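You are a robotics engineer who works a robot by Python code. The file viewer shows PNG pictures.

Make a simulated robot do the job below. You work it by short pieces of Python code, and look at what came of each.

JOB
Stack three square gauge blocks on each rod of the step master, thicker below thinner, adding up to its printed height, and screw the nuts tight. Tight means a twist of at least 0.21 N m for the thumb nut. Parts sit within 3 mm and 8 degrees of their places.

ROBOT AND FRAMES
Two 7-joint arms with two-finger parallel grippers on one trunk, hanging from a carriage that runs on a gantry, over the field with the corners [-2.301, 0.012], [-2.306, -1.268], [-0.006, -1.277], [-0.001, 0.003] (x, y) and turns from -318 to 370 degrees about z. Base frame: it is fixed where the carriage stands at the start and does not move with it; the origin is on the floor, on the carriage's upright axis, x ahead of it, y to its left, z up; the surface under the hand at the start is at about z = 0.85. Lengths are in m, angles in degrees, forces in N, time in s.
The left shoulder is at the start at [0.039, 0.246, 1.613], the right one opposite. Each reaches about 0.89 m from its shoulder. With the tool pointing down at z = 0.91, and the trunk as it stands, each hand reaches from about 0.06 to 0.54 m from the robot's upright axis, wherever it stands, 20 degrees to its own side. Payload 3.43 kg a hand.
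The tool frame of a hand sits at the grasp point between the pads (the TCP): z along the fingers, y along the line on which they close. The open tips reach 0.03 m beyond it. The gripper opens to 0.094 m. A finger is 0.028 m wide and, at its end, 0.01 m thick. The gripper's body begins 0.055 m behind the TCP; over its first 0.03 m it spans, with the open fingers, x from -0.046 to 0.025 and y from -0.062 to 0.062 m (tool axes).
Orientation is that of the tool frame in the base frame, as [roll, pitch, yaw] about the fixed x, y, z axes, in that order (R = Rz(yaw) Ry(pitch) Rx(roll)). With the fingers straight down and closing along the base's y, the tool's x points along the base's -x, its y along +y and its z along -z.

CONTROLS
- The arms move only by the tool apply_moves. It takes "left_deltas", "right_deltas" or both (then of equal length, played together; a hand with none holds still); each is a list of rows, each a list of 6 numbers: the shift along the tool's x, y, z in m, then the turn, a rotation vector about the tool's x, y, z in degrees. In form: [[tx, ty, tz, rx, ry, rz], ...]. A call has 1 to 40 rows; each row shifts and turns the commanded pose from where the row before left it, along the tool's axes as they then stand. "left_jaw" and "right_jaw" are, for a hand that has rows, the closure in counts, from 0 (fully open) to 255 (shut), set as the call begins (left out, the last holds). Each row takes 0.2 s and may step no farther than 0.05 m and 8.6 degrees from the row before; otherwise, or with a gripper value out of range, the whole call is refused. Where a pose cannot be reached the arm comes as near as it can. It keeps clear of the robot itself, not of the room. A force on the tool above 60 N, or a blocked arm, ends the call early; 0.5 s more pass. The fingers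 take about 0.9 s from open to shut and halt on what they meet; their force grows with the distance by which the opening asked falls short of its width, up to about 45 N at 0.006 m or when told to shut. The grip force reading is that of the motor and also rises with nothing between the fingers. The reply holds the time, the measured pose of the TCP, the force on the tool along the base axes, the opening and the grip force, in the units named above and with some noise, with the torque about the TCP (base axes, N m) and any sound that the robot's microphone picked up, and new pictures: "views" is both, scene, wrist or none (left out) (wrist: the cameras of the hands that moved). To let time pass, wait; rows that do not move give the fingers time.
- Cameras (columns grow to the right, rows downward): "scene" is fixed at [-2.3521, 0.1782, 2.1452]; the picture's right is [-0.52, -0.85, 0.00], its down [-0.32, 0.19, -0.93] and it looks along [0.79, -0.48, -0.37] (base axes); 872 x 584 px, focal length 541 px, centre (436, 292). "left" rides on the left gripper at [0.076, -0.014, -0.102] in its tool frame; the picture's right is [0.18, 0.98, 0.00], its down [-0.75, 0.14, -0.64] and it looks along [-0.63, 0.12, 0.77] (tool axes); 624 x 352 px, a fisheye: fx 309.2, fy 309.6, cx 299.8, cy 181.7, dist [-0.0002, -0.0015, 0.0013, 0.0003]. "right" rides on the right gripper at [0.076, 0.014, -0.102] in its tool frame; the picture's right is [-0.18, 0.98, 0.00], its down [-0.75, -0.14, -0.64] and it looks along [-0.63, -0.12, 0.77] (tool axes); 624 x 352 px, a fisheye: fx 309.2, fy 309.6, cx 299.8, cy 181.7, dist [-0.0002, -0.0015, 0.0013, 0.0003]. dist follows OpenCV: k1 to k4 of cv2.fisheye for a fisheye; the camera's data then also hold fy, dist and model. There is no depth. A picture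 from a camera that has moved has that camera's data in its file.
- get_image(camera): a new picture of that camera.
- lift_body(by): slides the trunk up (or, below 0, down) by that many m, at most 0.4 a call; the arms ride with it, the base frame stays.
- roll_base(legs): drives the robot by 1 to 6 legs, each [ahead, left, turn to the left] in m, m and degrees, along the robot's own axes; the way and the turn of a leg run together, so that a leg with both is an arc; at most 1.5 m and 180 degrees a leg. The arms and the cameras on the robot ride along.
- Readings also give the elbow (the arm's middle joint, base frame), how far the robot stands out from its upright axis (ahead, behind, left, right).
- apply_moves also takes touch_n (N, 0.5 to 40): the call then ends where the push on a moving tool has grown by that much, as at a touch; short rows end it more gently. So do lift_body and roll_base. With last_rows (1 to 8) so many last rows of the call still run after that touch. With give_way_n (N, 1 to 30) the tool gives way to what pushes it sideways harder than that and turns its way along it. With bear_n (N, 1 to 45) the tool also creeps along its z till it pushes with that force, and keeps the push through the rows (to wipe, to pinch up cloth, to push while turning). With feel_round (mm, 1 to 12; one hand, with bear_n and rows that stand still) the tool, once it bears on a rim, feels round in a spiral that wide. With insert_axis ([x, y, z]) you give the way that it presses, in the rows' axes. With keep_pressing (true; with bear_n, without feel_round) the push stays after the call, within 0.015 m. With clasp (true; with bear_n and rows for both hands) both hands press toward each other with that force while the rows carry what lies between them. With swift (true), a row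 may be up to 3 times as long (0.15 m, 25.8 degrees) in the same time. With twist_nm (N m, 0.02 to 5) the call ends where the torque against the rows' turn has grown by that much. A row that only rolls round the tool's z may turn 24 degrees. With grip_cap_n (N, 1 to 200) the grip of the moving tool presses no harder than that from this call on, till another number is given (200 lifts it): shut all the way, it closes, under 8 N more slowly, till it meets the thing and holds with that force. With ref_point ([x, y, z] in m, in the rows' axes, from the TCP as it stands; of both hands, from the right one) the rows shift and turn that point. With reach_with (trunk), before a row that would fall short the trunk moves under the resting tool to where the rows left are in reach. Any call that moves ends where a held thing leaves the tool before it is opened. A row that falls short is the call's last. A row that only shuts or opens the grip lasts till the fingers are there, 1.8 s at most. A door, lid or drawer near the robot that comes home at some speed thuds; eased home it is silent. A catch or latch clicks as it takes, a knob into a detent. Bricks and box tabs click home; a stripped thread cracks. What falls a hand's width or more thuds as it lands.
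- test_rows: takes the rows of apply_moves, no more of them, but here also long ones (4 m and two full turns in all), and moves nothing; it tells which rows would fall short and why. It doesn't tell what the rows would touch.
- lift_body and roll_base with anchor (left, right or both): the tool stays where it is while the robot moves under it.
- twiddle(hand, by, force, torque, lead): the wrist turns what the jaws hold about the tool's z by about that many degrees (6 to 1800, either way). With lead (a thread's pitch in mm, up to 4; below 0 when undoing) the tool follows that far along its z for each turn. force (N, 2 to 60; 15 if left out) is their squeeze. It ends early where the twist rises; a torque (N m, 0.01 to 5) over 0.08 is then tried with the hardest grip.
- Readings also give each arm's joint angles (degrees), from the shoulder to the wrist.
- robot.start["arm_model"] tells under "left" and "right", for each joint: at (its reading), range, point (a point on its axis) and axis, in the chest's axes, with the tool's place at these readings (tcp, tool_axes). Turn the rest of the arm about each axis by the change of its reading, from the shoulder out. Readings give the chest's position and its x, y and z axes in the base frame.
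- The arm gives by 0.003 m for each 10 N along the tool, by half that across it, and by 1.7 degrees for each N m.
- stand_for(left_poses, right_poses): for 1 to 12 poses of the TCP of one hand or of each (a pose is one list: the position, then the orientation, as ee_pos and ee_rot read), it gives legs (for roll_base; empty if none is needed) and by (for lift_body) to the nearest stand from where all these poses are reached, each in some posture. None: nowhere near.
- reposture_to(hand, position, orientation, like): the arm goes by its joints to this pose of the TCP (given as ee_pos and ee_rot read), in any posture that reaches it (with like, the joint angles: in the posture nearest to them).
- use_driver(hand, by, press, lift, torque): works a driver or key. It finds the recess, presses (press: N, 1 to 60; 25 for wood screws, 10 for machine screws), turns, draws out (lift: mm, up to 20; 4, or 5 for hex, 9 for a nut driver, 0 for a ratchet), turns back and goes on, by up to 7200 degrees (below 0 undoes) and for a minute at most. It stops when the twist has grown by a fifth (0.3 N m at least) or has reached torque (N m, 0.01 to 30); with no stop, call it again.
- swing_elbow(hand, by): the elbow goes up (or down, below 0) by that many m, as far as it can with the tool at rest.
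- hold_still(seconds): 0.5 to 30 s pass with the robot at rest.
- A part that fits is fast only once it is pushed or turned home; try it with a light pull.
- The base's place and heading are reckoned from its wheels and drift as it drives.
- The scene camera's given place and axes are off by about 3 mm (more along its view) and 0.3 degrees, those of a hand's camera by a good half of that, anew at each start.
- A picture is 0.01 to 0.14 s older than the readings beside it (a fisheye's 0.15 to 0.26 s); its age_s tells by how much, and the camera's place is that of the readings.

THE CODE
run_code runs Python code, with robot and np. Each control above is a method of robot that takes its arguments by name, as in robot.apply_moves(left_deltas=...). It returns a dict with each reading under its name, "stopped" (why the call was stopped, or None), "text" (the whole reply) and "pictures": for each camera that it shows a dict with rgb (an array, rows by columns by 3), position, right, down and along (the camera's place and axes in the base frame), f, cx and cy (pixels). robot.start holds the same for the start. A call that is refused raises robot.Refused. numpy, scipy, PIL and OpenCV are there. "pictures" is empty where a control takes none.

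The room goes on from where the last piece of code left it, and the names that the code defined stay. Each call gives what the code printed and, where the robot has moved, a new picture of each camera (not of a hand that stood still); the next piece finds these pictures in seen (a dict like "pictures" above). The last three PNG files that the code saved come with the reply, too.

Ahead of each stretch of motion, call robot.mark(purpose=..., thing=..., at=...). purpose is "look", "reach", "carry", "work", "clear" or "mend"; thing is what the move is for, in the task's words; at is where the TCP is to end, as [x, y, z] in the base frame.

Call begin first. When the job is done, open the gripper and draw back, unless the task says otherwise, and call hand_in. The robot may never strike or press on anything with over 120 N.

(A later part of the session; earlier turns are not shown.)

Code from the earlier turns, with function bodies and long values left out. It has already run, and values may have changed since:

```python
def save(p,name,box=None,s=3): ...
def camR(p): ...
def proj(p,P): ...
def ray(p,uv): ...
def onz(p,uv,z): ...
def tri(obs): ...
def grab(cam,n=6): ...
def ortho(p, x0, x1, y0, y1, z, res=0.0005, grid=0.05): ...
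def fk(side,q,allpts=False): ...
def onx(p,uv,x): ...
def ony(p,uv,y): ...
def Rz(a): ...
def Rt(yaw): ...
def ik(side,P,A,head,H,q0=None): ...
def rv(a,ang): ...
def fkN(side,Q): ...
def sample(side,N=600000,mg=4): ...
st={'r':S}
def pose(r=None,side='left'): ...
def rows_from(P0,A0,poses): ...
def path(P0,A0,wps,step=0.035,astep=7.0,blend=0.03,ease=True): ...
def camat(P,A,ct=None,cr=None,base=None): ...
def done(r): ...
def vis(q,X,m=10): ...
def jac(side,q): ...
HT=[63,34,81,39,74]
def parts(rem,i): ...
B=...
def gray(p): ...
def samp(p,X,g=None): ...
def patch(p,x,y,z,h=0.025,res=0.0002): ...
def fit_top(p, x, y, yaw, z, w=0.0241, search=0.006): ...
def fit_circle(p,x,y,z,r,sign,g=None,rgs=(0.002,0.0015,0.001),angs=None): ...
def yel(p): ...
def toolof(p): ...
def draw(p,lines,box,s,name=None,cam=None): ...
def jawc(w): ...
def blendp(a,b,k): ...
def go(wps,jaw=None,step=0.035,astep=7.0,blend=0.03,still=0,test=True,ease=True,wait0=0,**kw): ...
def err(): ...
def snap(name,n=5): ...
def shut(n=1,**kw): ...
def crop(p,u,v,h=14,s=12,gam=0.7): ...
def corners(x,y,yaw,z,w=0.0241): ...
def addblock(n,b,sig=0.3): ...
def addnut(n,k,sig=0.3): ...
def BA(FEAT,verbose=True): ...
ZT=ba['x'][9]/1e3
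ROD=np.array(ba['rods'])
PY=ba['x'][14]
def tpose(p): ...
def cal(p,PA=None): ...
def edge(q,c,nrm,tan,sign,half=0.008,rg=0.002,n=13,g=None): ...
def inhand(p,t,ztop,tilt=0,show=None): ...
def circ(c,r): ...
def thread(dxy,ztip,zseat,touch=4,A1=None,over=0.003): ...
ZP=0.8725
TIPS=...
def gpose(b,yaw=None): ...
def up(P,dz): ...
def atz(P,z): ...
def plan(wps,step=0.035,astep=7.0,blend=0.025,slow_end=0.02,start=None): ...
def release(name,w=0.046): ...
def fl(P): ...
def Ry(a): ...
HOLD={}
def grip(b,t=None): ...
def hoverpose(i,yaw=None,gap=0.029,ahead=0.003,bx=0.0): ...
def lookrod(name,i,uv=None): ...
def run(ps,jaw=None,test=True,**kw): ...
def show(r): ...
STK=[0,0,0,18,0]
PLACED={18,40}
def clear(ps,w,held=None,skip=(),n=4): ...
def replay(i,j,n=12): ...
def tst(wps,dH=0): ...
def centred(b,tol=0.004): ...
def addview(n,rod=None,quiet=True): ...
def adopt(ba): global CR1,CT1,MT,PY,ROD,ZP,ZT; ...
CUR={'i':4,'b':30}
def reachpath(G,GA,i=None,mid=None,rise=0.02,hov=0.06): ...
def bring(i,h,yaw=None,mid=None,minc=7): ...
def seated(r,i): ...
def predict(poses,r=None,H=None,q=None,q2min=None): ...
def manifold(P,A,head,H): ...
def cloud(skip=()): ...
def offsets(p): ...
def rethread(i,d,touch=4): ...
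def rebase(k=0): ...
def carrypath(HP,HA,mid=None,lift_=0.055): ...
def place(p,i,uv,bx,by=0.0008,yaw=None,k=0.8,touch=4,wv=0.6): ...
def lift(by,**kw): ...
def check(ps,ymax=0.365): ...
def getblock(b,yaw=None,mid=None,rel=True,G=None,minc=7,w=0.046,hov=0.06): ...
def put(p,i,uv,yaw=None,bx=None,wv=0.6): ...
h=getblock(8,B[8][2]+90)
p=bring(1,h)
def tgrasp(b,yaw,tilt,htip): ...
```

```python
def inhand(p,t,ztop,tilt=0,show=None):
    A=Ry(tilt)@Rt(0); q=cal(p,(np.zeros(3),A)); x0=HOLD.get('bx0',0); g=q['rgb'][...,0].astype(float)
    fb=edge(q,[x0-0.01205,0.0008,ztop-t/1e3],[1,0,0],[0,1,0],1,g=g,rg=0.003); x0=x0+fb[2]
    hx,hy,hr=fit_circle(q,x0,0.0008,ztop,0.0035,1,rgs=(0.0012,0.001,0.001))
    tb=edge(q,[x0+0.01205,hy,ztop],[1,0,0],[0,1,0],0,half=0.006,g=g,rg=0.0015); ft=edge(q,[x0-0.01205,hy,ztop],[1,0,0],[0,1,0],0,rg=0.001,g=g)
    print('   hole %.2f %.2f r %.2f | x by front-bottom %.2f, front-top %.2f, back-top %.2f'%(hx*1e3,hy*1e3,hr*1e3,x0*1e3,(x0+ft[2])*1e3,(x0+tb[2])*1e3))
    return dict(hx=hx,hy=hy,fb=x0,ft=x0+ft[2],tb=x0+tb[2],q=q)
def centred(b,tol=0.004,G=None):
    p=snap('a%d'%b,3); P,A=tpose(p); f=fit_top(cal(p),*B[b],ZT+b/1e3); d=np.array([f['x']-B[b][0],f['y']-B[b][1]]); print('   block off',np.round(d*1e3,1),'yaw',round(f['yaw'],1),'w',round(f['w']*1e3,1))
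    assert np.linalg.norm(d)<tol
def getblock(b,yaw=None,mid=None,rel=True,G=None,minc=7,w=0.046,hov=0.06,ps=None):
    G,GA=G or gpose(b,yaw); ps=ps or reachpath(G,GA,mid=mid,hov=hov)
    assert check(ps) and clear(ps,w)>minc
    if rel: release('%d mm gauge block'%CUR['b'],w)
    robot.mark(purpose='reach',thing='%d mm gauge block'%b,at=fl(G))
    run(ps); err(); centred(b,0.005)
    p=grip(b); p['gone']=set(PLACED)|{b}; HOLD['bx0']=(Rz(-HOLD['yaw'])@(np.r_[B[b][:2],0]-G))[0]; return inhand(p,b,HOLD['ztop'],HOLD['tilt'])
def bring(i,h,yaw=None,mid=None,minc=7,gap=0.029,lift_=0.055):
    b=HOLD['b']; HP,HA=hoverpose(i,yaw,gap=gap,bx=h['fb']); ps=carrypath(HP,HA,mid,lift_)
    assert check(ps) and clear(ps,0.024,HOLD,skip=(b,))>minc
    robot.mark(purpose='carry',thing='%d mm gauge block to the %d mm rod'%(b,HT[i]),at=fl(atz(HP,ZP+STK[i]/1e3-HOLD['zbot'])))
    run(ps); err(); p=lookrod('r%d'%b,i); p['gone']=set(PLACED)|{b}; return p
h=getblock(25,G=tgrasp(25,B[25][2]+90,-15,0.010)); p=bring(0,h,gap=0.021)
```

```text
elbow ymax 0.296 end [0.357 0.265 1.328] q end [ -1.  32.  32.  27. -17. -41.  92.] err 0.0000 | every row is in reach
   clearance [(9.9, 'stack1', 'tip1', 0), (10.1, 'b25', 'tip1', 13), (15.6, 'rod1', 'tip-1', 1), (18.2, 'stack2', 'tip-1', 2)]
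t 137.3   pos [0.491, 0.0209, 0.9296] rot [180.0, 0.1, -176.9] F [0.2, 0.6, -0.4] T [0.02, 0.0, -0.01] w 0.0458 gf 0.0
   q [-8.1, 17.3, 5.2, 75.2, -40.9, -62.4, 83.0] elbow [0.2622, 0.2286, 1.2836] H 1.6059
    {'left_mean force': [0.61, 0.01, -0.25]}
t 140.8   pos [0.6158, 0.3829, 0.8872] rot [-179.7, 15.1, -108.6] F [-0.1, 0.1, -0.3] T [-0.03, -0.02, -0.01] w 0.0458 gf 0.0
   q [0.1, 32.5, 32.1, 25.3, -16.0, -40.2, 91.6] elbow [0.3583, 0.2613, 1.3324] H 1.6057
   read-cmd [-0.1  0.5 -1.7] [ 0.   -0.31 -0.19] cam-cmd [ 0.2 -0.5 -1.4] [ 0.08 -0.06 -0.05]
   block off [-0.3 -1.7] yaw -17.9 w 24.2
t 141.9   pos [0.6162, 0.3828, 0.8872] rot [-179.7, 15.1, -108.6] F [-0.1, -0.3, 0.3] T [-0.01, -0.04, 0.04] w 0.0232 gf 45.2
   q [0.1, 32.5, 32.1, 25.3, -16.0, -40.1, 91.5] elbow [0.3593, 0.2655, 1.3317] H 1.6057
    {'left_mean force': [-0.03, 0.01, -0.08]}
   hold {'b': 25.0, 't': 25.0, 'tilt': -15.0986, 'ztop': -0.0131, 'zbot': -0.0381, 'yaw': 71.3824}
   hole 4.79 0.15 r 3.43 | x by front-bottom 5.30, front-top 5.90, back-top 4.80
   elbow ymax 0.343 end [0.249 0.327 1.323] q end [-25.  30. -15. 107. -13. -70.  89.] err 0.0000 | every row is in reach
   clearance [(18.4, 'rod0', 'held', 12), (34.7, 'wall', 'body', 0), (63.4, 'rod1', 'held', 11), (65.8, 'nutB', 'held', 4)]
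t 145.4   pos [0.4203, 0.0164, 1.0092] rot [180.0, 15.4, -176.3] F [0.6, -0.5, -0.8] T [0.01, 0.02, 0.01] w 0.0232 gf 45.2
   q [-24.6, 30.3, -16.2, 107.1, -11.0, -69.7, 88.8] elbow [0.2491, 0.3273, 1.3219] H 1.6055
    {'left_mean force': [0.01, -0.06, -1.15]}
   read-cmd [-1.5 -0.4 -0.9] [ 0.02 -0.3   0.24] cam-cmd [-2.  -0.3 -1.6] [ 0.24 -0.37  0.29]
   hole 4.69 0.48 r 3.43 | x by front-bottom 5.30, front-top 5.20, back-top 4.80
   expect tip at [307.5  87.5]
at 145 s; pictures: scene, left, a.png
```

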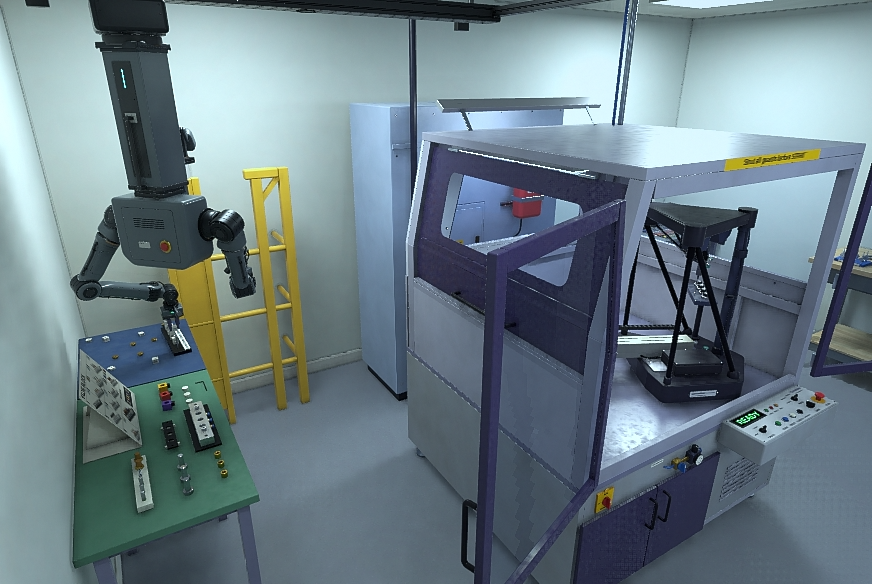

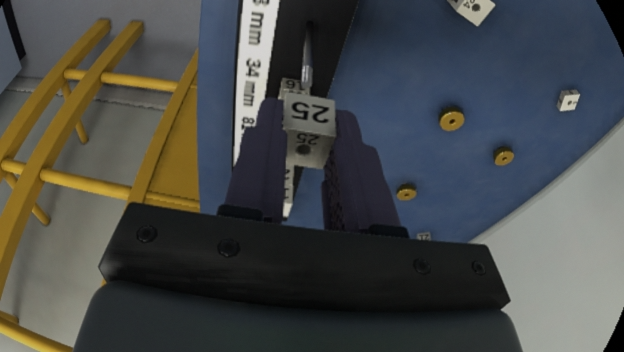

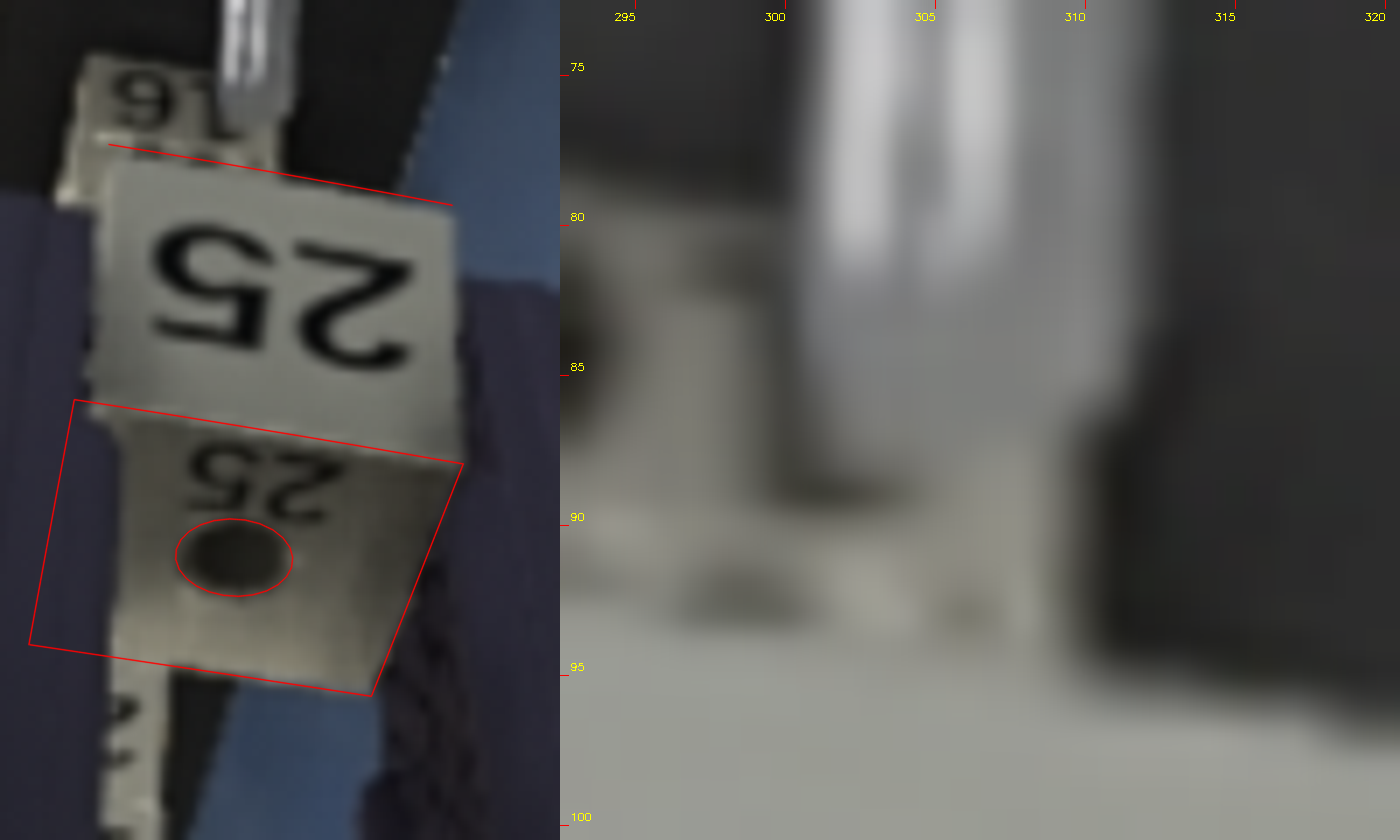

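```python
P0,A0=st['cmd']; ps=[(up(P0,-d),A0) for d in(0.03,0.06,0.1)]; assert check(ps)
put(p,0,(306.3,84.8),bx=0.005,wv=0.65)
G,GA=gpose(24); ps=reachpath(G,GA); check(ps); clear(ps,0.046)
G,GA=gpose(24,B[24][2]+90); ps=reachpath(G,GA); check(ps); clear(ps,0.046)
```

```text
elbow ymax 0.320 end [0.269 0.289 1.305] q end [-16.  29. -27.  86.  -3. -56.  87.] err 0.0000 | every row is in reach
   rod seen at [0.4224 0.0166 0.951 ] diff [-1.6 -1.1  0. ]
   turn needed [-0.13  0.34 -0.27]
   shift seen [-2.62 -0.95] reckoned [-2.74 -0.18]
t 151.1 STOP stopped in row 16 (left hand): the force on the tool changed by as much as was asked; the comma pos [0.4196, 0.0165, 0.9085] rot [-179.8, 15.1, -176.7] F [-1.0, 0.8, 1.2] T [0.01, 0.01, -0.01] w 0.0232 gf 45.4
   q [-15.8, 28.4, -27.8, 85.7, -2.0, -55.7, 86.4] elbow [0.2699, 0.2903, 1.3053] H 1.6057
   height over seat -2.0 mm, over tip contact -80.6 mm
   read-cmd [0.5 0.4 0. ] [-0.09 -0.28  0.  ] cam-cmd [-0.9 -0.7  1.6] [-0.07 -0.36 -0.06]
   elbow ymax 0.356 end [0.213 0.336 1.324] q end [-30.  25.  -6.  85. -27. -47.  77.] err 0.0000 | every row is in reach
   clearance [(9.5, 'stack0', 'tip1', 0), (9.7, 'plate', 'tip1', 0), (10.1, 'b24', 'tip1', 8), (17.6, 'rod0', 'tip-1', 3)]
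   elbow ymax 0.328 end [0.123 0.273 1.301] q end [-31.   4.  15.  86. -20. -55. 133.] err 0.0000 | every row is in reach
   clearance [(9.5, 'stack0', 'tip1', 0), (9.8, 'plate', 'tip1', 0), (10.2, 'b24', 'tip1', 16), (18.9, 'rod0', 'tip1', 1)]
at 151 s; pictures: scene, left
```

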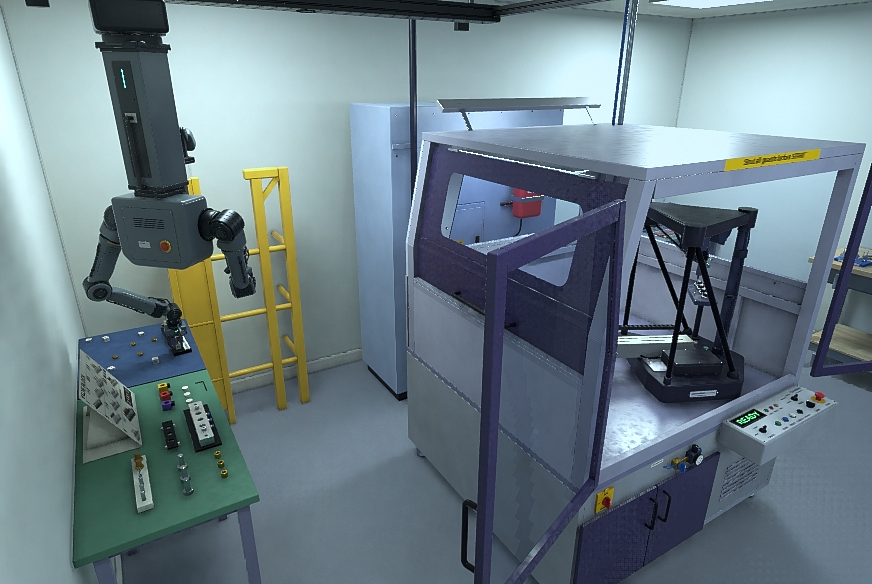

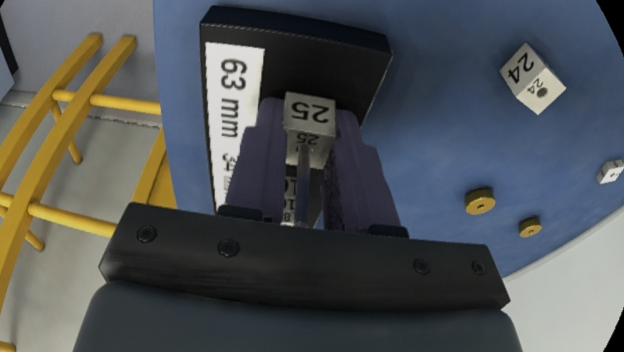

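```python
h=getblock(24); p=bring(0,h)
```

```text
elbow ymax 0.356 end [0.213 0.336 1.324] q end [-30.  25.  -6.  85. -27. -47.  77.] err 0.0000 | every row is in reach
   clearance [(9.5, 'stack0', 'tip1', 0), (9.7, 'plate', 'tip1', 0), (10.1, 'b24', 'tip1', 8), (17.6, 'rod0', 'tip-1', 3)]
t 151.8   pos [0.4188, 0.0181, 0.9095] rot [-179.8, 15.1, -176.7] F [-0.2, 1.3, 0.3] T [-0.02, 0.0, -0.02] w 0.046 gf 0.0
   q [-15.9, 28.5, -27.7, 85.7, -2.1, -55.6, 86.4] elbow [0.2661, 0.29, 1.3058] H 1.6057
    {'left_mean force': [-0.31, -0.12, 0.28]}
t 154.3   pos [0.3629, 0.1288, 0.888] rot [180.0, 0.0, 172.0] F [-0.1, -0.1, 0.1] T [-0.02, -0.02, 0.01] w 0.046 gf 0.1
   q [-30.2, 24.8, -5.3, 85.0, -27.7, -47.2, 76.2] elbow [0.2096, 0.3335, 1.3226] H 1.6056
   read-cmd [-0.1  0.2  1.1] [ 0.   -0.   -0.12] cam-cmd [-0.8 -1.   1.4] [ 0.05 -0.14 -0.02]
   block off [-1.7 -0.4] yaw -7.9 w 24.3
t 155.4   pos [0.3628, 0.1285, 0.8881] rot [180.0, 0.0, 172.0] F [1.1, 0.3, -0.1] T [0.0, 0.0, 0.01] w 0.0234 gf 45.1
   q [-30.2, 24.8, -5.3, 85.0, -27.7, -47.3, 76.2] elbow [0.2096, 0.3335, 1.3226] H 1.6056
    {'left_mean force': [0.08, 0.09, 0.24]}
   hold {'b': 24.0, 't': 24.0, 'tilt': -0.069, 'ztop': -0.0138, 'zbot': -0.0378, 'yaw': -7.9446}
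   hole -0.91 0.30 r 3.29 | x by front-bottom -0.35, front-top -1.00, back-top -0.85
   elbow ymax 0.353 end [0.201 0.231 1.276] q end [-16.   9.  16.  99. -71. -77. 106.] err 0.0000 | every row is in reach
   clearance [(29.0, 'rod0', 'held', 7), (54.4, 'plate', 'fing-1', 0), (59.8, 'stack0', 'body', 0), (74.3, 'rod1', 'held', 7)]
t 157.7   pos [0.4264, 0.0155, 1.0187] rot [-180.0, 0.4, -176.5] F [-0.1, -0.7, 0.0] T [0.0, 0.02, 0.01] w 0.0234 gf 45.3
   q [-15.8, 8.9, 15.5, 99.0, -70.5, -77.0, 106.0] elbow [0.2015, 0.2333, 1.2815] H 1.6058
    {'left_mean force': [0.04, 0.19, -0.94]}
   read-cmd [-1.  -1.6  0.9] [ 0.02 -0.33  0.04] cam-cmd [ 0.6 -1.1  0.7] [ 0.2  -0.38  0.03]
   hole -0.65 0.25 r 3.55 | x by front-bottom -0.45, front-top -0.35, back-top -0.90
   expect tip at [306.4  92.9]
at 158 s; pictures: scene, left, a.png
```

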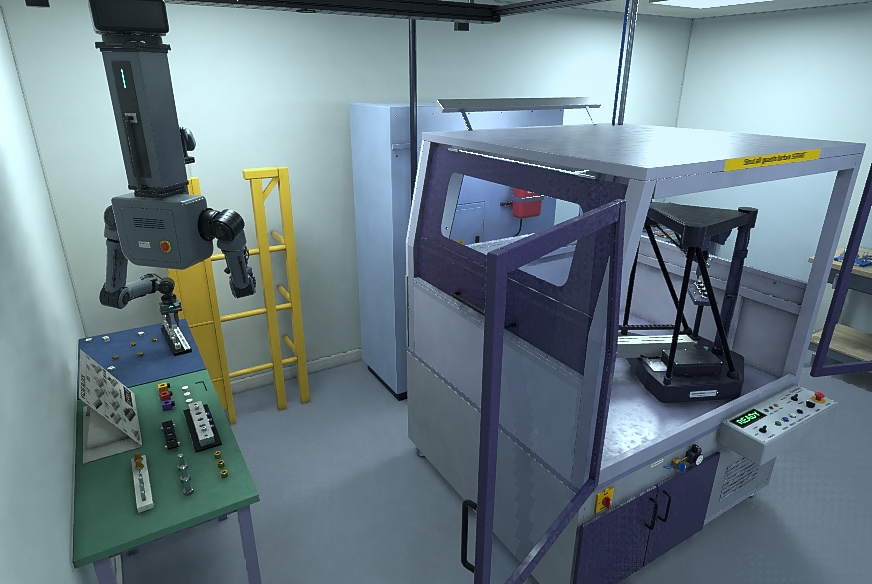

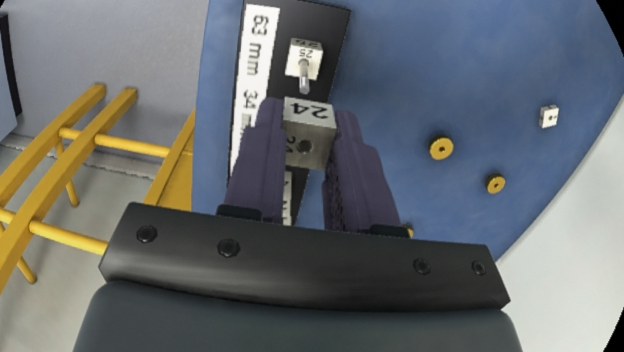

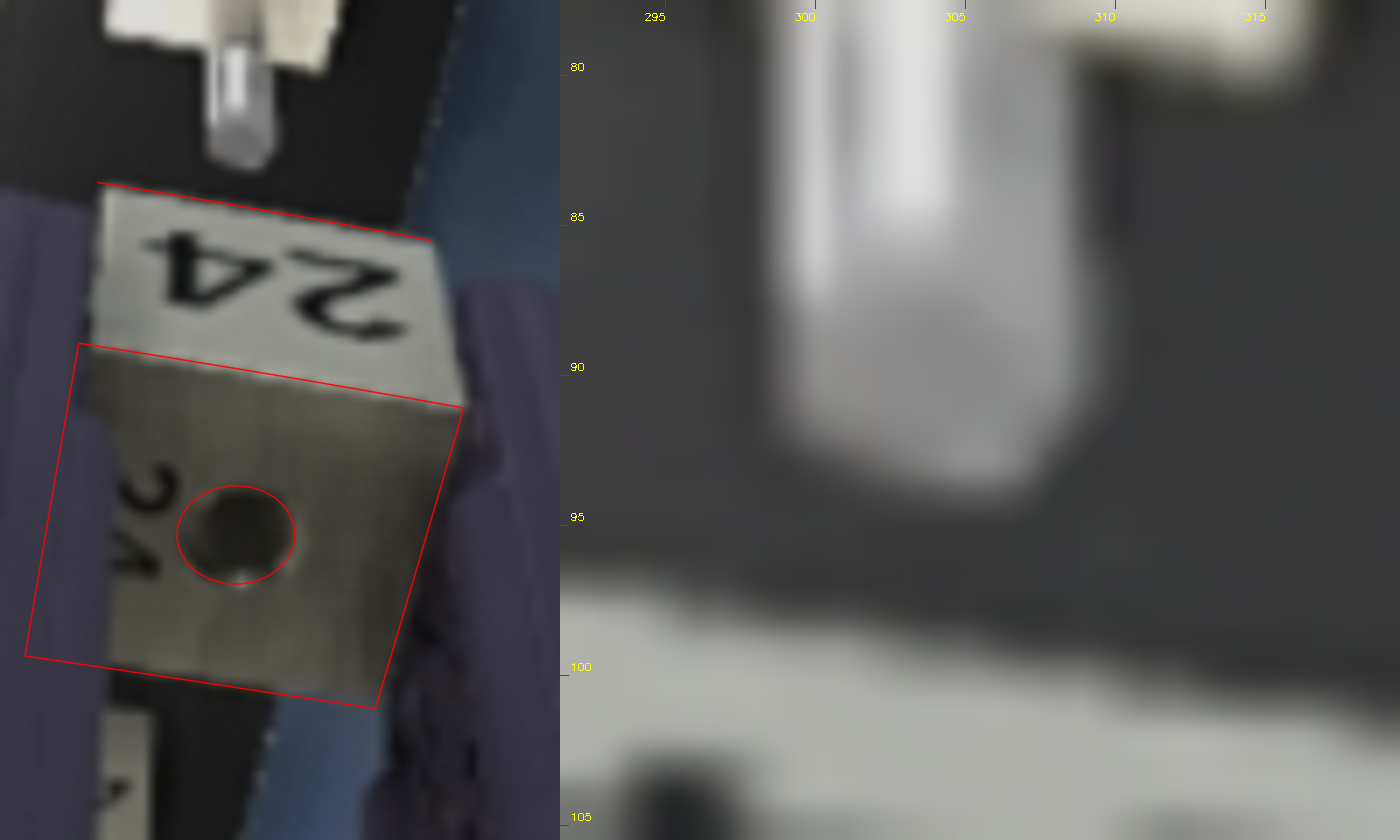

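```python
put(p,0,(304.0,89.6),wv=0.7)
TIPS[14]=0.0035
def abovepath(G,GA,drop,mid=None):
    P0,A0=st['cmd']; i=CUR['i']; z1=max(P0[2],ROD[i][2]+0.05); T=up(G,drop)
    d=(G-P0)[:2]; L=np.linalg.norm(d); k=min(0.5,0.06/L); W=np.r_[P0[:2]+d*k,max(z1,min(T[2],z1+0.01))]; W[1]=max(W[1],min(P0[1]+0.06,G[1]))
    return plan([(atz(P0,z1),A0),(W,blendp((P0,A0),(G,GA),k)[1])]+(mid or [])+[(T,GA)],step=0.04,blend=0.025)
G,GA=gpose(14); ps=abovepath(G,GA,0.11); check(ps); clear(ps+[(G,GA)],0.046)
HP=ROD[0]+[0,0,0.062]
print(tst(ps[1::2]+[ps[-1],(up(G,0.11+0.06),GA),(up(HP,0.11)+[0.03,0.06,0],Rt(PY)),(up(HP,0.11),Rt(PY)),(up(HP,0.11-0.06),Rt(PY))]))
```

```text
rod seen at [0.4223 0.0158 0.951 ] diff [-1.7 -1.9  0. ]
   turn needed [-0.11  0.36 -0.04]
   shift seen [-4.33 -0.73] reckoned [-2.79 -0.18]
t 162.9 STOP stopped in row 15 (left hand): the force on the tool changed by as much as was asked; the comma pos [0.4235, 0.0171, 0.9355] rot [-179.8, 0.0, -176.4] F [-0.2, -0.7, -0.2] T [0.02, -0.02, 0.02] w 0.0234 gf 44.6
   q [-15.2, 20.7, -4.0, 85.2, -41.9, -61.0, 96.7] elbow [0.2492, 0.268, 1.2913] H 1.6054
   height over seat 0.3 mm, over tip contact -53.3 mm
   read-cmd [-0.   0.5  0. ] [-0.12 -0.23  0.17] cam-cmd [-0.6 -0.6 -0.5] [-0.07 -0.35  0.16]
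   elbow ymax 0.266 end [0.46  0.19  1.387] q end [ 28.  38.  13.  20. -43. -51.  62.] err 0.0000 | every row is in reach
   clearance [(9.8, 'stack0', 'tip1', 0), (10.1, 'b14', 'tip1', 13), (17.5, 'rod0', 'tip-1', 2), (29.2, 'stack2', 'tip-1', 5)]
ok
at 163 s; pictures: scene, left
```

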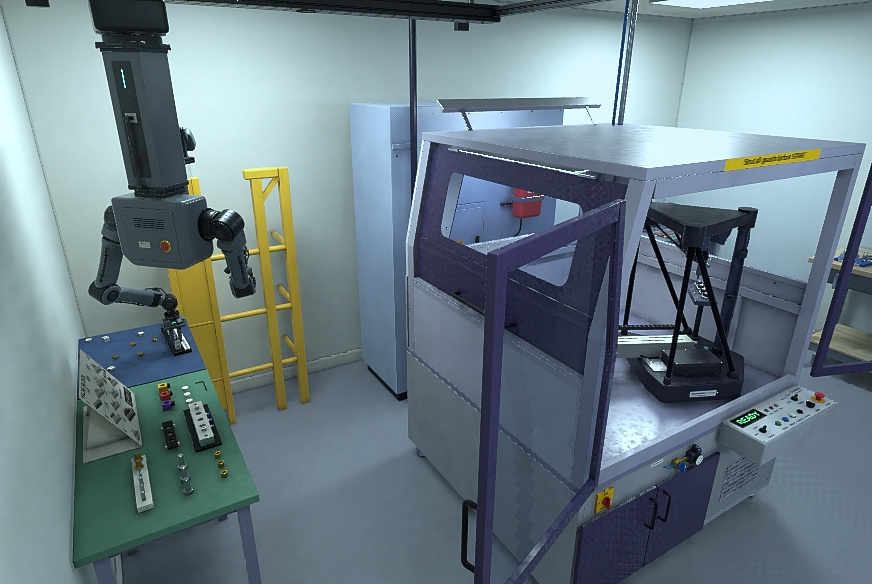

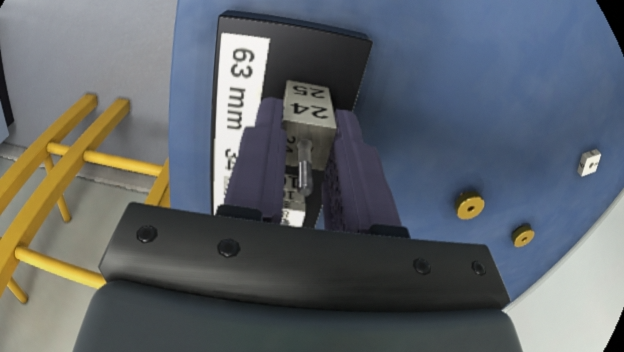

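```python
def farblock(b,G,drop,rel=True,w=0.046):
    G,GA=G; ps=abovepath(G,GA,drop); assert check(ps) and clear(ps+[(G,GA)],w)>7
    if rel: release('%d mm gauge block'%CUR['b'],w)
    robot.mark(purpose='reach',thing='%d mm gauge block'%b,at=fl(G))
    run(ps); err(); centred(b,0.005); lift(-drop); err()
    p=grip(b); p['gone']=set(PLACED)|{b}; HOLD['bx0']=(Rz(-HOLD['yaw'])@(np.r_[B[b][:2],0]-G))[0]; return inhand(p,b,HOLD['ztop'],HOLD['tilt'])
D=0.122; ps=abovepath(G,GA,D)
t=tst(ps[1::2]+[ps[-1],(up(G,D+0.06),GA),(up(HP,D)+[0.03,0.06,0],Rt(PY)),(up(HP,D),Rt(PY)),(up(HP,D-0.06),Rt(PY))]); print(t); assert t=='ok'
h=farblock(14,(G,GA),D); p=bring(0,h)
```

```text
ok
   elbow ymax 0.266 end [0.453 0.2   1.382] q end [ 25.  38.  15.  25. -47. -53.  66.] err 0.0000 | every row is in reach
   clearance [(9.8, 'stack0', 'tip1', 0), (10.1, 'b14', 'tip1', 13), (18.2, 'rod0', 'tip-1', 2), (32.8, 'stack2', 'tip-1', 5)]
t 163.6   pos [0.4235, 0.0171, 0.9354] rot [-179.8, 0.0, -176.4] F [-0.2, -0.8, -1.0] T [-0.03, -0.04, 0.0] w 0.0465 gf 0.0
   q [-15.2, 20.7, -4.0, 85.2, -41.9, -61.0, 96.7] elbow [0.2492, 0.268, 1.2913] H 1.6054
    {'left_mean force': [0.2, -0.18, 0.18]}
t 166.6   pos [0.7394, 0.1628, 1.0067] rot [-179.8, 0.2, -167.2] F [-0.3, 0.2, 0.4] T [0.0, 0.01, -0.01] w 0.0465 gf 0.1
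   q [25.1, 38.3, 14.9, 25.0, -46.4, -53.2, 65.5] elbow [0.4518, 0.1977, 1.3832] H 1.6055
   read-cmd [ 1.1 -0.1  1.3] [-0.15 -0.24 -0.1 ] cam-cmd [-1.  -1.4  1.2] [-0.03 -0.34 -0.08]
   block off [ 2.9 -1.1] yaw 16.0 w 24.4
t 168.6   pos [0.7386, 0.1637, 0.884] rot [-179.9, 0.3, -167.3] F [0.0, -0.1, -0.5] T [0.03, 0.01, -0.03] w 0.0465 gf 0.0
   q [25.1, 38.5, 14.2, 25.1, -47.0, -52.8, 66.4] elbow [0.4525, 0.2019, 1.2623] H 1.4854
   read-cmd [0.3 0.8 0.6] [-0.03 -0.31 -0.2 ] cam-cmd [0.3 0.2 1.9] [ 0.02 -0.47 -0.15]
t 169.5   pos [0.7388, 0.1625, 0.8846] rot [-179.9, 0.2, -167.3] F [-0.8, 0.4, -0.8] T [0.01, 0.02, -0.04] w 0.0233 gf 45.1
   q [25.2, 38.5, 14.1, 24.9, -46.9, -52.7, 66.2] elbow [0.4513, 0.1995, 1.2613] H 1.4855
    {'left_mean force': [-0.09, 0.09, -0.21]}
   hold {'b': 14.0, 't': 14.0, 'tilt': -0.3101, 'ztop': -0.0203, 'zbot': -0.0343, 'yaw': 12.7058}
   hole 1.88 0.98 r 3.92 | x by front-bottom 1.75, front-top 1.60, back-top 1.70
   elbow ymax 0.233 end [0.302 0.097 1.164] q end [  14.    3.   41.   78.  -83. -100.   91.] err 0.1710 | every row is in reach
   clearance [(28.9, 'rod0', 'held', 11), (37.0, 'stack2', 'tip-1', 7), (43.8, 'rod2', 'fing-1', 7), (53.6, 'stack4', 'body', 0)]
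t 174.2   pos [0.4264, 0.0164, 1.0153] rot [180.0, 0.1, -176.3] F [0.0, 0.3, -0.1] T [0.0, 0.01, -0.01] w 0.0233 gf 45.2
   q [-22.6, -3.6, 11.9, 124.7, 5.6, -101.7, 31.2] elbow [0.119, 0.2045, 1.1618] H 1.4852
    {'left_mean force': [-0.04, -0.27, -0.36]}
   read-cmd [ 1.1 -0.6  1. ] [-0.01  0.21  0.24] cam-cmd [-1.1  0.4 -1.4] [0.13 0.04 0.22]
   hole 1.73 0.54 r 3.10 | x by front-bottom 2.05, front-top 2.30, back-top 2.10
   expect tip at [303.8  98.9]
at 174 s; pictures: scene, right, left, a.png
```

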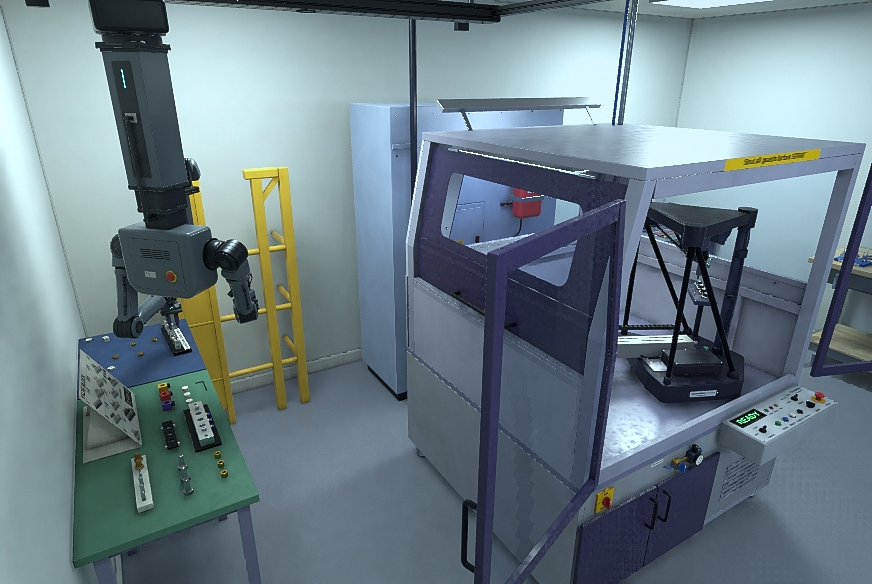

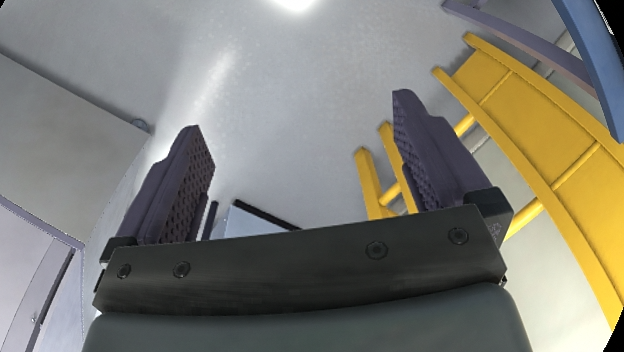

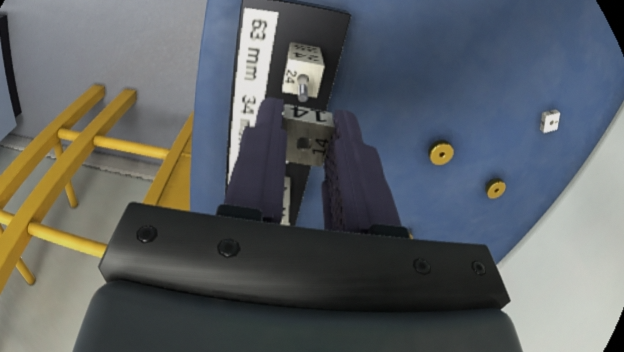

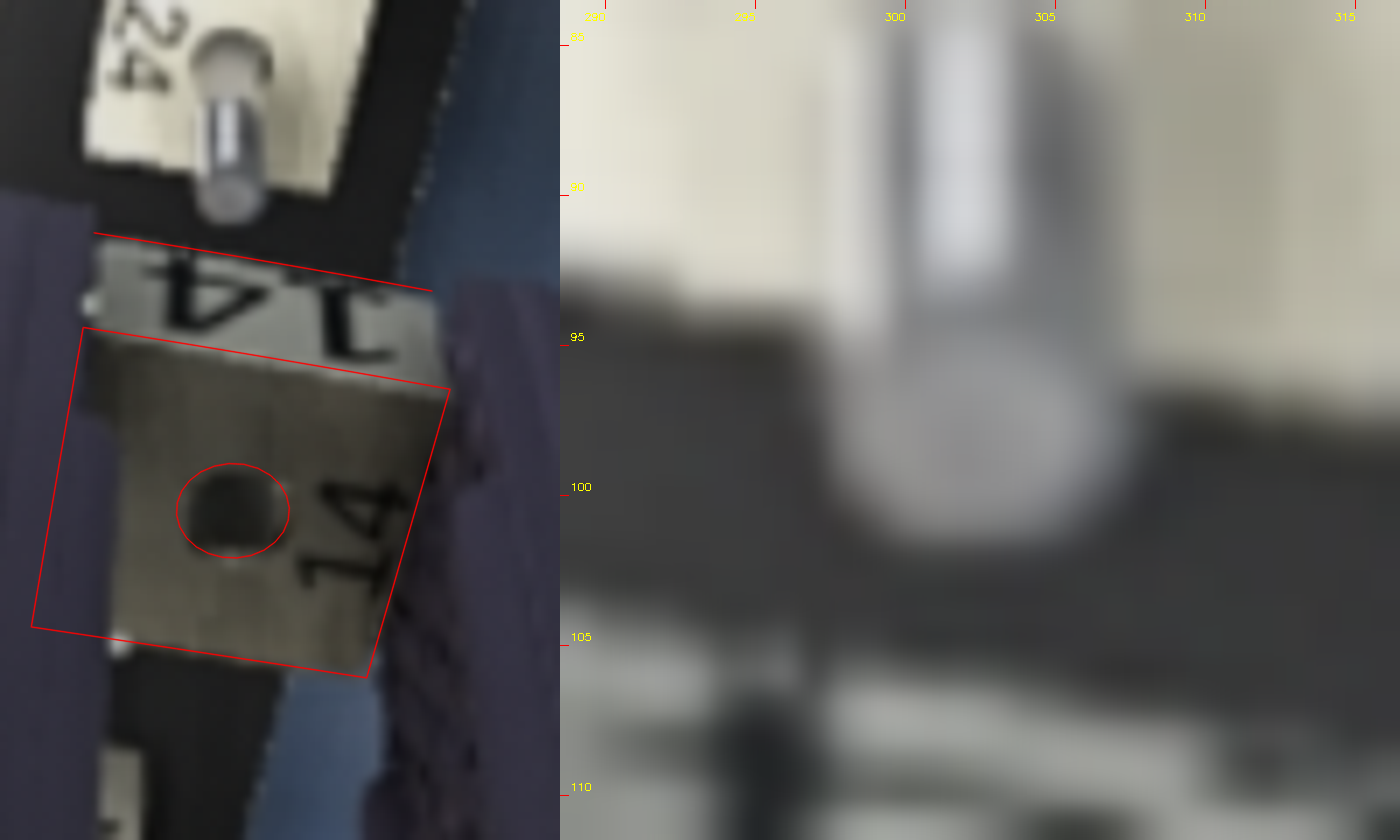

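```python
put(p,0,(302.4,97.8),wv=0.7,bx=0.00195)
G,GA=gpose(21)
for D in(0.06,0.07):
    ps=abovepath(G,GA,D); print(D); check(ps); clear(ps+[(G,GA)],0.046)
    HP=ROD[4]+[0,0,0.064]
    for back in(0,D): print('  ',back,tst(ps[1::2]+[ps[-1],(up(G,D+0.05-back*0.8),GA),(up(HP,D-back)+[0.0,0.06,0],Rt(PY)),(up(HP,D-back),Rt(PY)),(up(HP,D-back-0.07),Rt(PY))]))
```

```text
rod seen at [0.4236 0.0168 0.951 ] diff [-0.5 -1.   0. ]
   turn needed [-0.06 -0.12 -0.23]
   shift seen [-3.59 -1.07] reckoned [-3.12 -0.23]
t 178.4 STOP stopped in row 13 (left hand): the force on the tool changed by as much as was asked; the comma pos [0.4229, 0.0164, 0.9544] rot [-179.9, 0.2, -176.7] F [-0.6, 0.7, 0.8] T [0.02, 0.01, 0.01] w 0.0233 gf 44.9
   q [-23.3, -4.7, 11.7, 116.0, 5.6, -92.1, 30.2] elbow [0.1086, 0.2062, 1.1642] H 1.4851
   height over seat -1.3 mm, over tip contact -30.9 mm
   read-cmd [1.  0.2 0. ] [-0.11  0.1   0.02] cam-cmd [-1.  -0.7  0.9] [ 0.17  0.02 -0.01]
0.06
   elbow ymax 0.232 end [0.441 0.203 1.251] q end [ 25.  34.  58.  35.  22. -75. -12.] err 0.0000 | every row is in reach
   clearance [(9.5, 'stack0', 'tip1', 0), (10.1, 'b21', 'tip1', 15), (17.2, 'rod0', 'tip-1', 1), (41.2, 'b12', 'tip1', 15)]
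   0 row 10 (row 10: the arm would meet the robot's body; short by 0.087 m and 8.0 degrees; another posture
   0.06 ok
0.07
   elbow ymax 0.232 end [0.438 0.201 1.247] q end [ 24.  33.  58.  39.  23. -78. -13.] err 0.0000 | every row is in reach
   clearance [(9.5, 'stack0', 'tip1', 0), (10.1, 'b21', 'tip1', 15), (17.2, 'rod0', 'tip-1', 1), (41.2, 'b12', 'tip1', 15)]
   0 row 10 (row 10: the arm would meet the robot's body; short by 0.106 m and 10.0 degrees; another postur
   0.07 ok
at 178 s; pictures: scene, left
```

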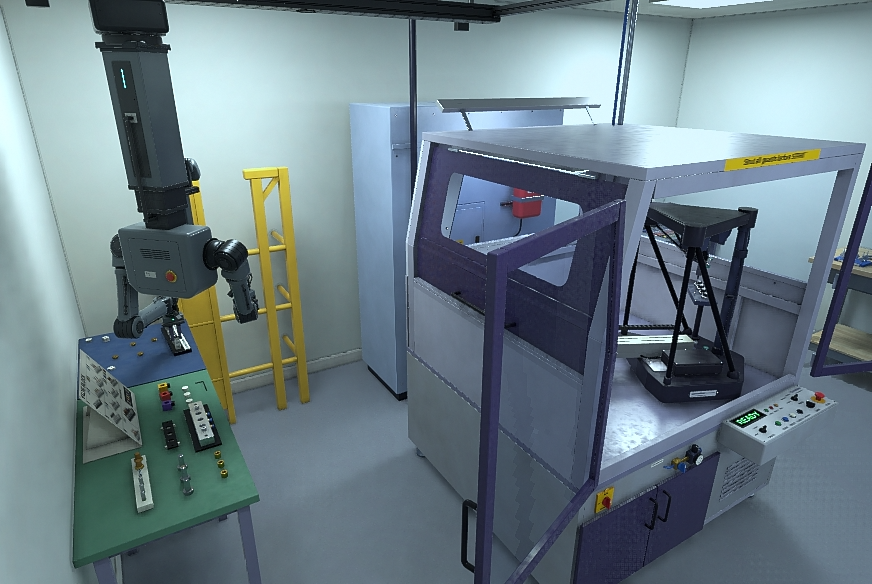

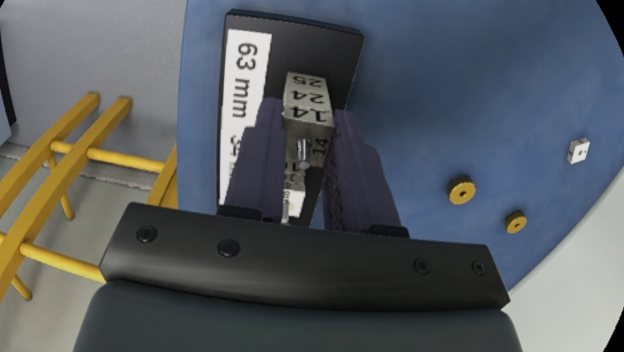

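```python
GG=tgrasp(21,B[21][2],-12,0.007); ps=reachpath(*GG); check(ps)
At=Rz(PY)@Ry(-12)@Rt(0); HP=ROD[4]+[0,0,0.058]
t=tst(ps[1::2]+[ps[-1],(up(GG[0],0.055),GG[1]),(HP+[0,0.06,0],At),(HP,At),(up(HP,-0.06),At)]); print(t); assert t=='ok'
h=getblock(21,G=GG); p=bring(4,h,gap=0.023)
```

```text
elbow ymax 0.233 end [0.414 0.186 1.223] q end [ 22.  27.  64.  37.  18. -57. -11.] err 0.0000 | every row is in reach
ok
   elbow ymax 0.233 end [0.414 0.186 1.223] q end [ 22.  27.  64.  37.  18. -57. -11.] err 0.0000 | every row is in reach
   clearance [(9.5, 'stack0', 'tip1', 0), (10.2, 'b21', 'tip1', 15), (17.4, 'rod0', 'tip-1', 1), (40.1, 'b12', 'tip1', 16)]
t 179.2   pos [0.4228, 0.0164, 0.9543] rot [-179.9, 0.2, -176.7] F [0.6, -0.4, 0.3] T [-0.01, -0.01, -0.01] w 0.0465 gf 0.0
   q [-23.3, -4.7, 11.7, 116.0, 5.6, -92.1, 30.2] elbow [0.1086, 0.2062, 1.1642] H 1.4852
    {'left_mean force': [0.07, 0.18, -0.12]}
t 183.0   pos [0.7519, 0.3247, 0.8872] rot [-179.8, 11.9, -152.2] F [-0.6, 0.0, -0.4] T [0.01, 0.03, -0.01] w 0.0465 gf 0.1
   q [16.6, 27.8, 58.4, 40.2, 5.4, -60.4, 5.6] elbow [0.399, 0.2037, 1.2138] H 1.4852
   read-cmd [-0.1 -1.2  0.9] [-0.22 -0.   -0.08] cam-cmd [-0.7 -1.6  1.2] [ 0.03  0.07 -0.07]
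   block off [-1.5 -1.8] yaw 27.8 w 23.7
t 183.7   pos [0.752, 0.3248, 0.8873] rot [-179.8, 11.9, -152.2] F [0.9, 0.9, -0.6] T [0.0, -0.02, 0.0] w 0.0235 gf 44.8
   q [16.6, 27.7, 58.4, 40.2, 5.4, -60.4, 5.6] elbow [0.399, 0.2037, 1.2138] H 1.4852
    {'left_mean force': [0.37, -0.06, 0.02]}
   hold {'b': 21.0, 't': 21.0, 'tilt': -11.9404, 'ztop': -0.016, 'zbot': -0.037, 'yaw': 27.7571}
   hole 5.53 0.56 r 3.69 | x by front-bottom 5.90, front-top 5.70, back-top 5.05
   elbow ymax 0.201 end [0.31  0.136 1.163] q end [  9.  10.  25.  89.  11. -91.  12.] err 0.0000 | every row is in reach
   clearance [(21.0, 'rod4', 'held', 10), (45.6, 'b12', 'tip1', 0), (56.8, 'stack4', 'held', 9), (68.0, 'wall', 'body', 0)]
t 186.9   pos [0.6922, 0.0334, 1.0236] rot [-179.7, 12.0, -176.5] F [-0.7, -0.9, -0.3] T [0.02, 0.03, 0.02] w 0.0235 gf 45.4
   q [9.4, 9.6, 25.4, 89.8, 11.1, -91.1, 11.3] elbow [0.3088, 0.1352, 1.1612] H 1.4852
    {'left_mean force': [-0.01, -0.22, -0.6]}
   read-cmd [0.4 0.3 1.5] [-0.29 -0.08 -0.02] cam-cmd [-0.7  0.3  0.8] [-0.24 -0.23  0.06]
   hole 5.67 0.67 r 3.51 | x by front-bottom 5.90, front-top 5.55, back-top 4.90
   expect tip at [306.6  87.7]
at 187 s; pictures: scene, left, a.png
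```

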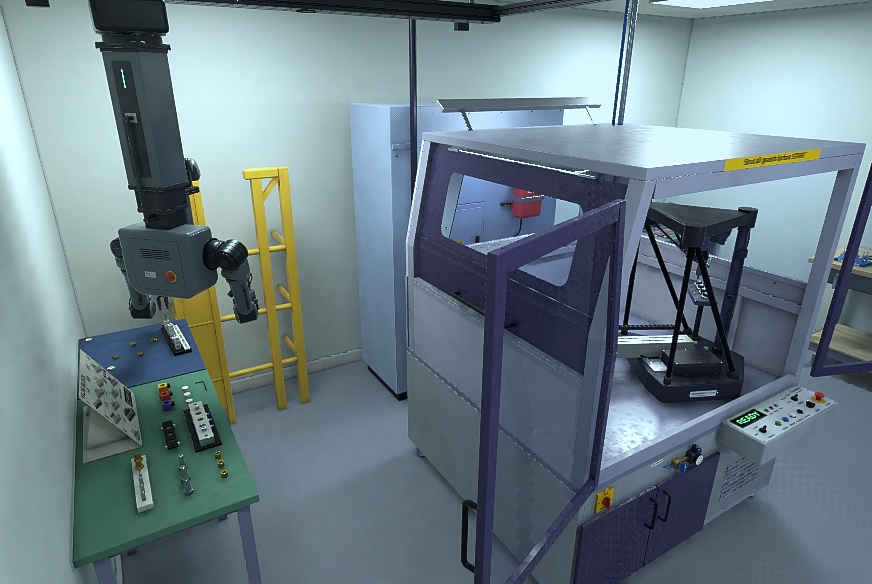

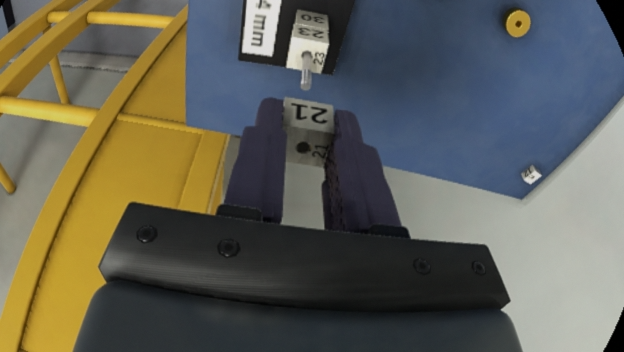

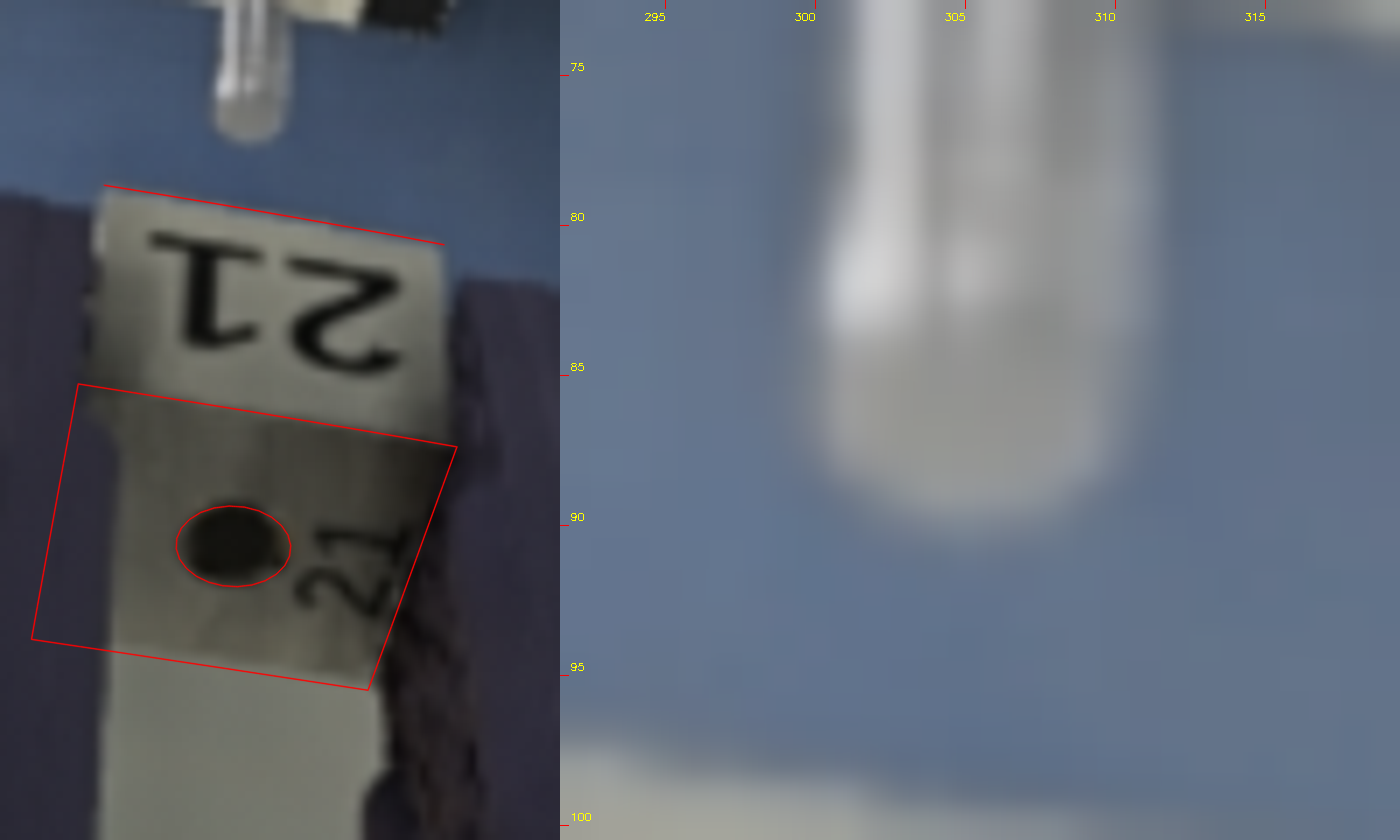

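```python
put(p,4,(305.3,86.7),wv=0.7,bx=0.00565)
GG=tgrasp(12,B[12][2]+90,-15,0.0058); G,GA=GG; At=Rz(PY)@Ry(-15)@Rt(0); HP=ROD[3]+[-0.008,0,0.056]
for D in(0.105,0.12,0.135):
    ps=abovepath(G,GA,D); print(D); check(ps); clear(ps+[(G,GA)],0.046,n=5)
    print('  ',tst(ps[1::2]+[ps[-1],(HP+[0.02,0.06,0.01],At),(HP,At),(up(HP,-0.06),At)]))
```

```text
rod seen at [0.6943 0.0332 0.962 ] diff [-0.4 -0.9  0. ]
   turn needed [ 0.26  0.15 -0.02]
   shift seen [-3.11 -1.14] reckoned [-2.85  0.  ]
t 191.1 STOP stopped in row 14 (left hand): the force on the tool changed by as much as was asked; the comma pos [0.6889, 0.0329, 0.963] rot [-179.7, 12.0, -176.5] F [-0.8, 0.0, 0.2] T [-0.01, 0.01, 0.03] w 0.0235 gf 44.5
   q [9.3, 7.7, 26.4, 81.4, 10.5, -81.7, 11.0] elbow [0.303, 0.1277, 1.1586] H 1.4852
   height over seat 0.6 mm, over tip contact -36.1 mm
   read-cmd [0.1 0.6 0. ] [-0.29 -0.08 -0.  ] cam-cmd [-0.3 -0.4 -0.8] [-0.1  -0.15 -0.09]
0.105
   elbow ymax 0.229 end [0.47  0.229 1.295] q end [ 29.  44.  45.  24.  22. -67.  45.] err 0.0000 | every row is in reach
   clearance [(9.5, 'stack4', 'tip1', 0), (10.1, 'b12', 'tip1', 15), (16.0, 'rod4', 'tip-1', 2), (27.4, 'wall', 'body', 15), (56.6, 'rod3', 'tip1', 0)]
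   ok
0.12
   elbow ymax 0.229 end [0.463 0.229 1.285] q end [ 27.  42.  46.  30.  25. -71.  43.] err 0.0000 | every row is in reach
   clearance [(9.5, 'stack4', 'tip1', 0), (10.1, 'b12', 'tip1', 15), (16.0, 'rod4', 'tip-1', 2), (27.6, 'wall', 'body', 15), (56.6, 'rod3', 'tip1', 0)]
   ok
0.135
   elbow ymax 0.230 end [0.458 0.23  1.279] q end [ 25.  42.  45.  35.  26. -75.  42.] err 0.0000 | every row is in reach
   clearance [(9.5, 'stack4', 'tip1', 0), (10.1, 'b12', 'tip1', 15), (17.4, 'rod4', 'tip-1', 1), (27.4, 'wall', 'body', 15), (56.6, 'rod3', 'tip1', 0)]
   ok
at 191 s; pictures: scene, left
```

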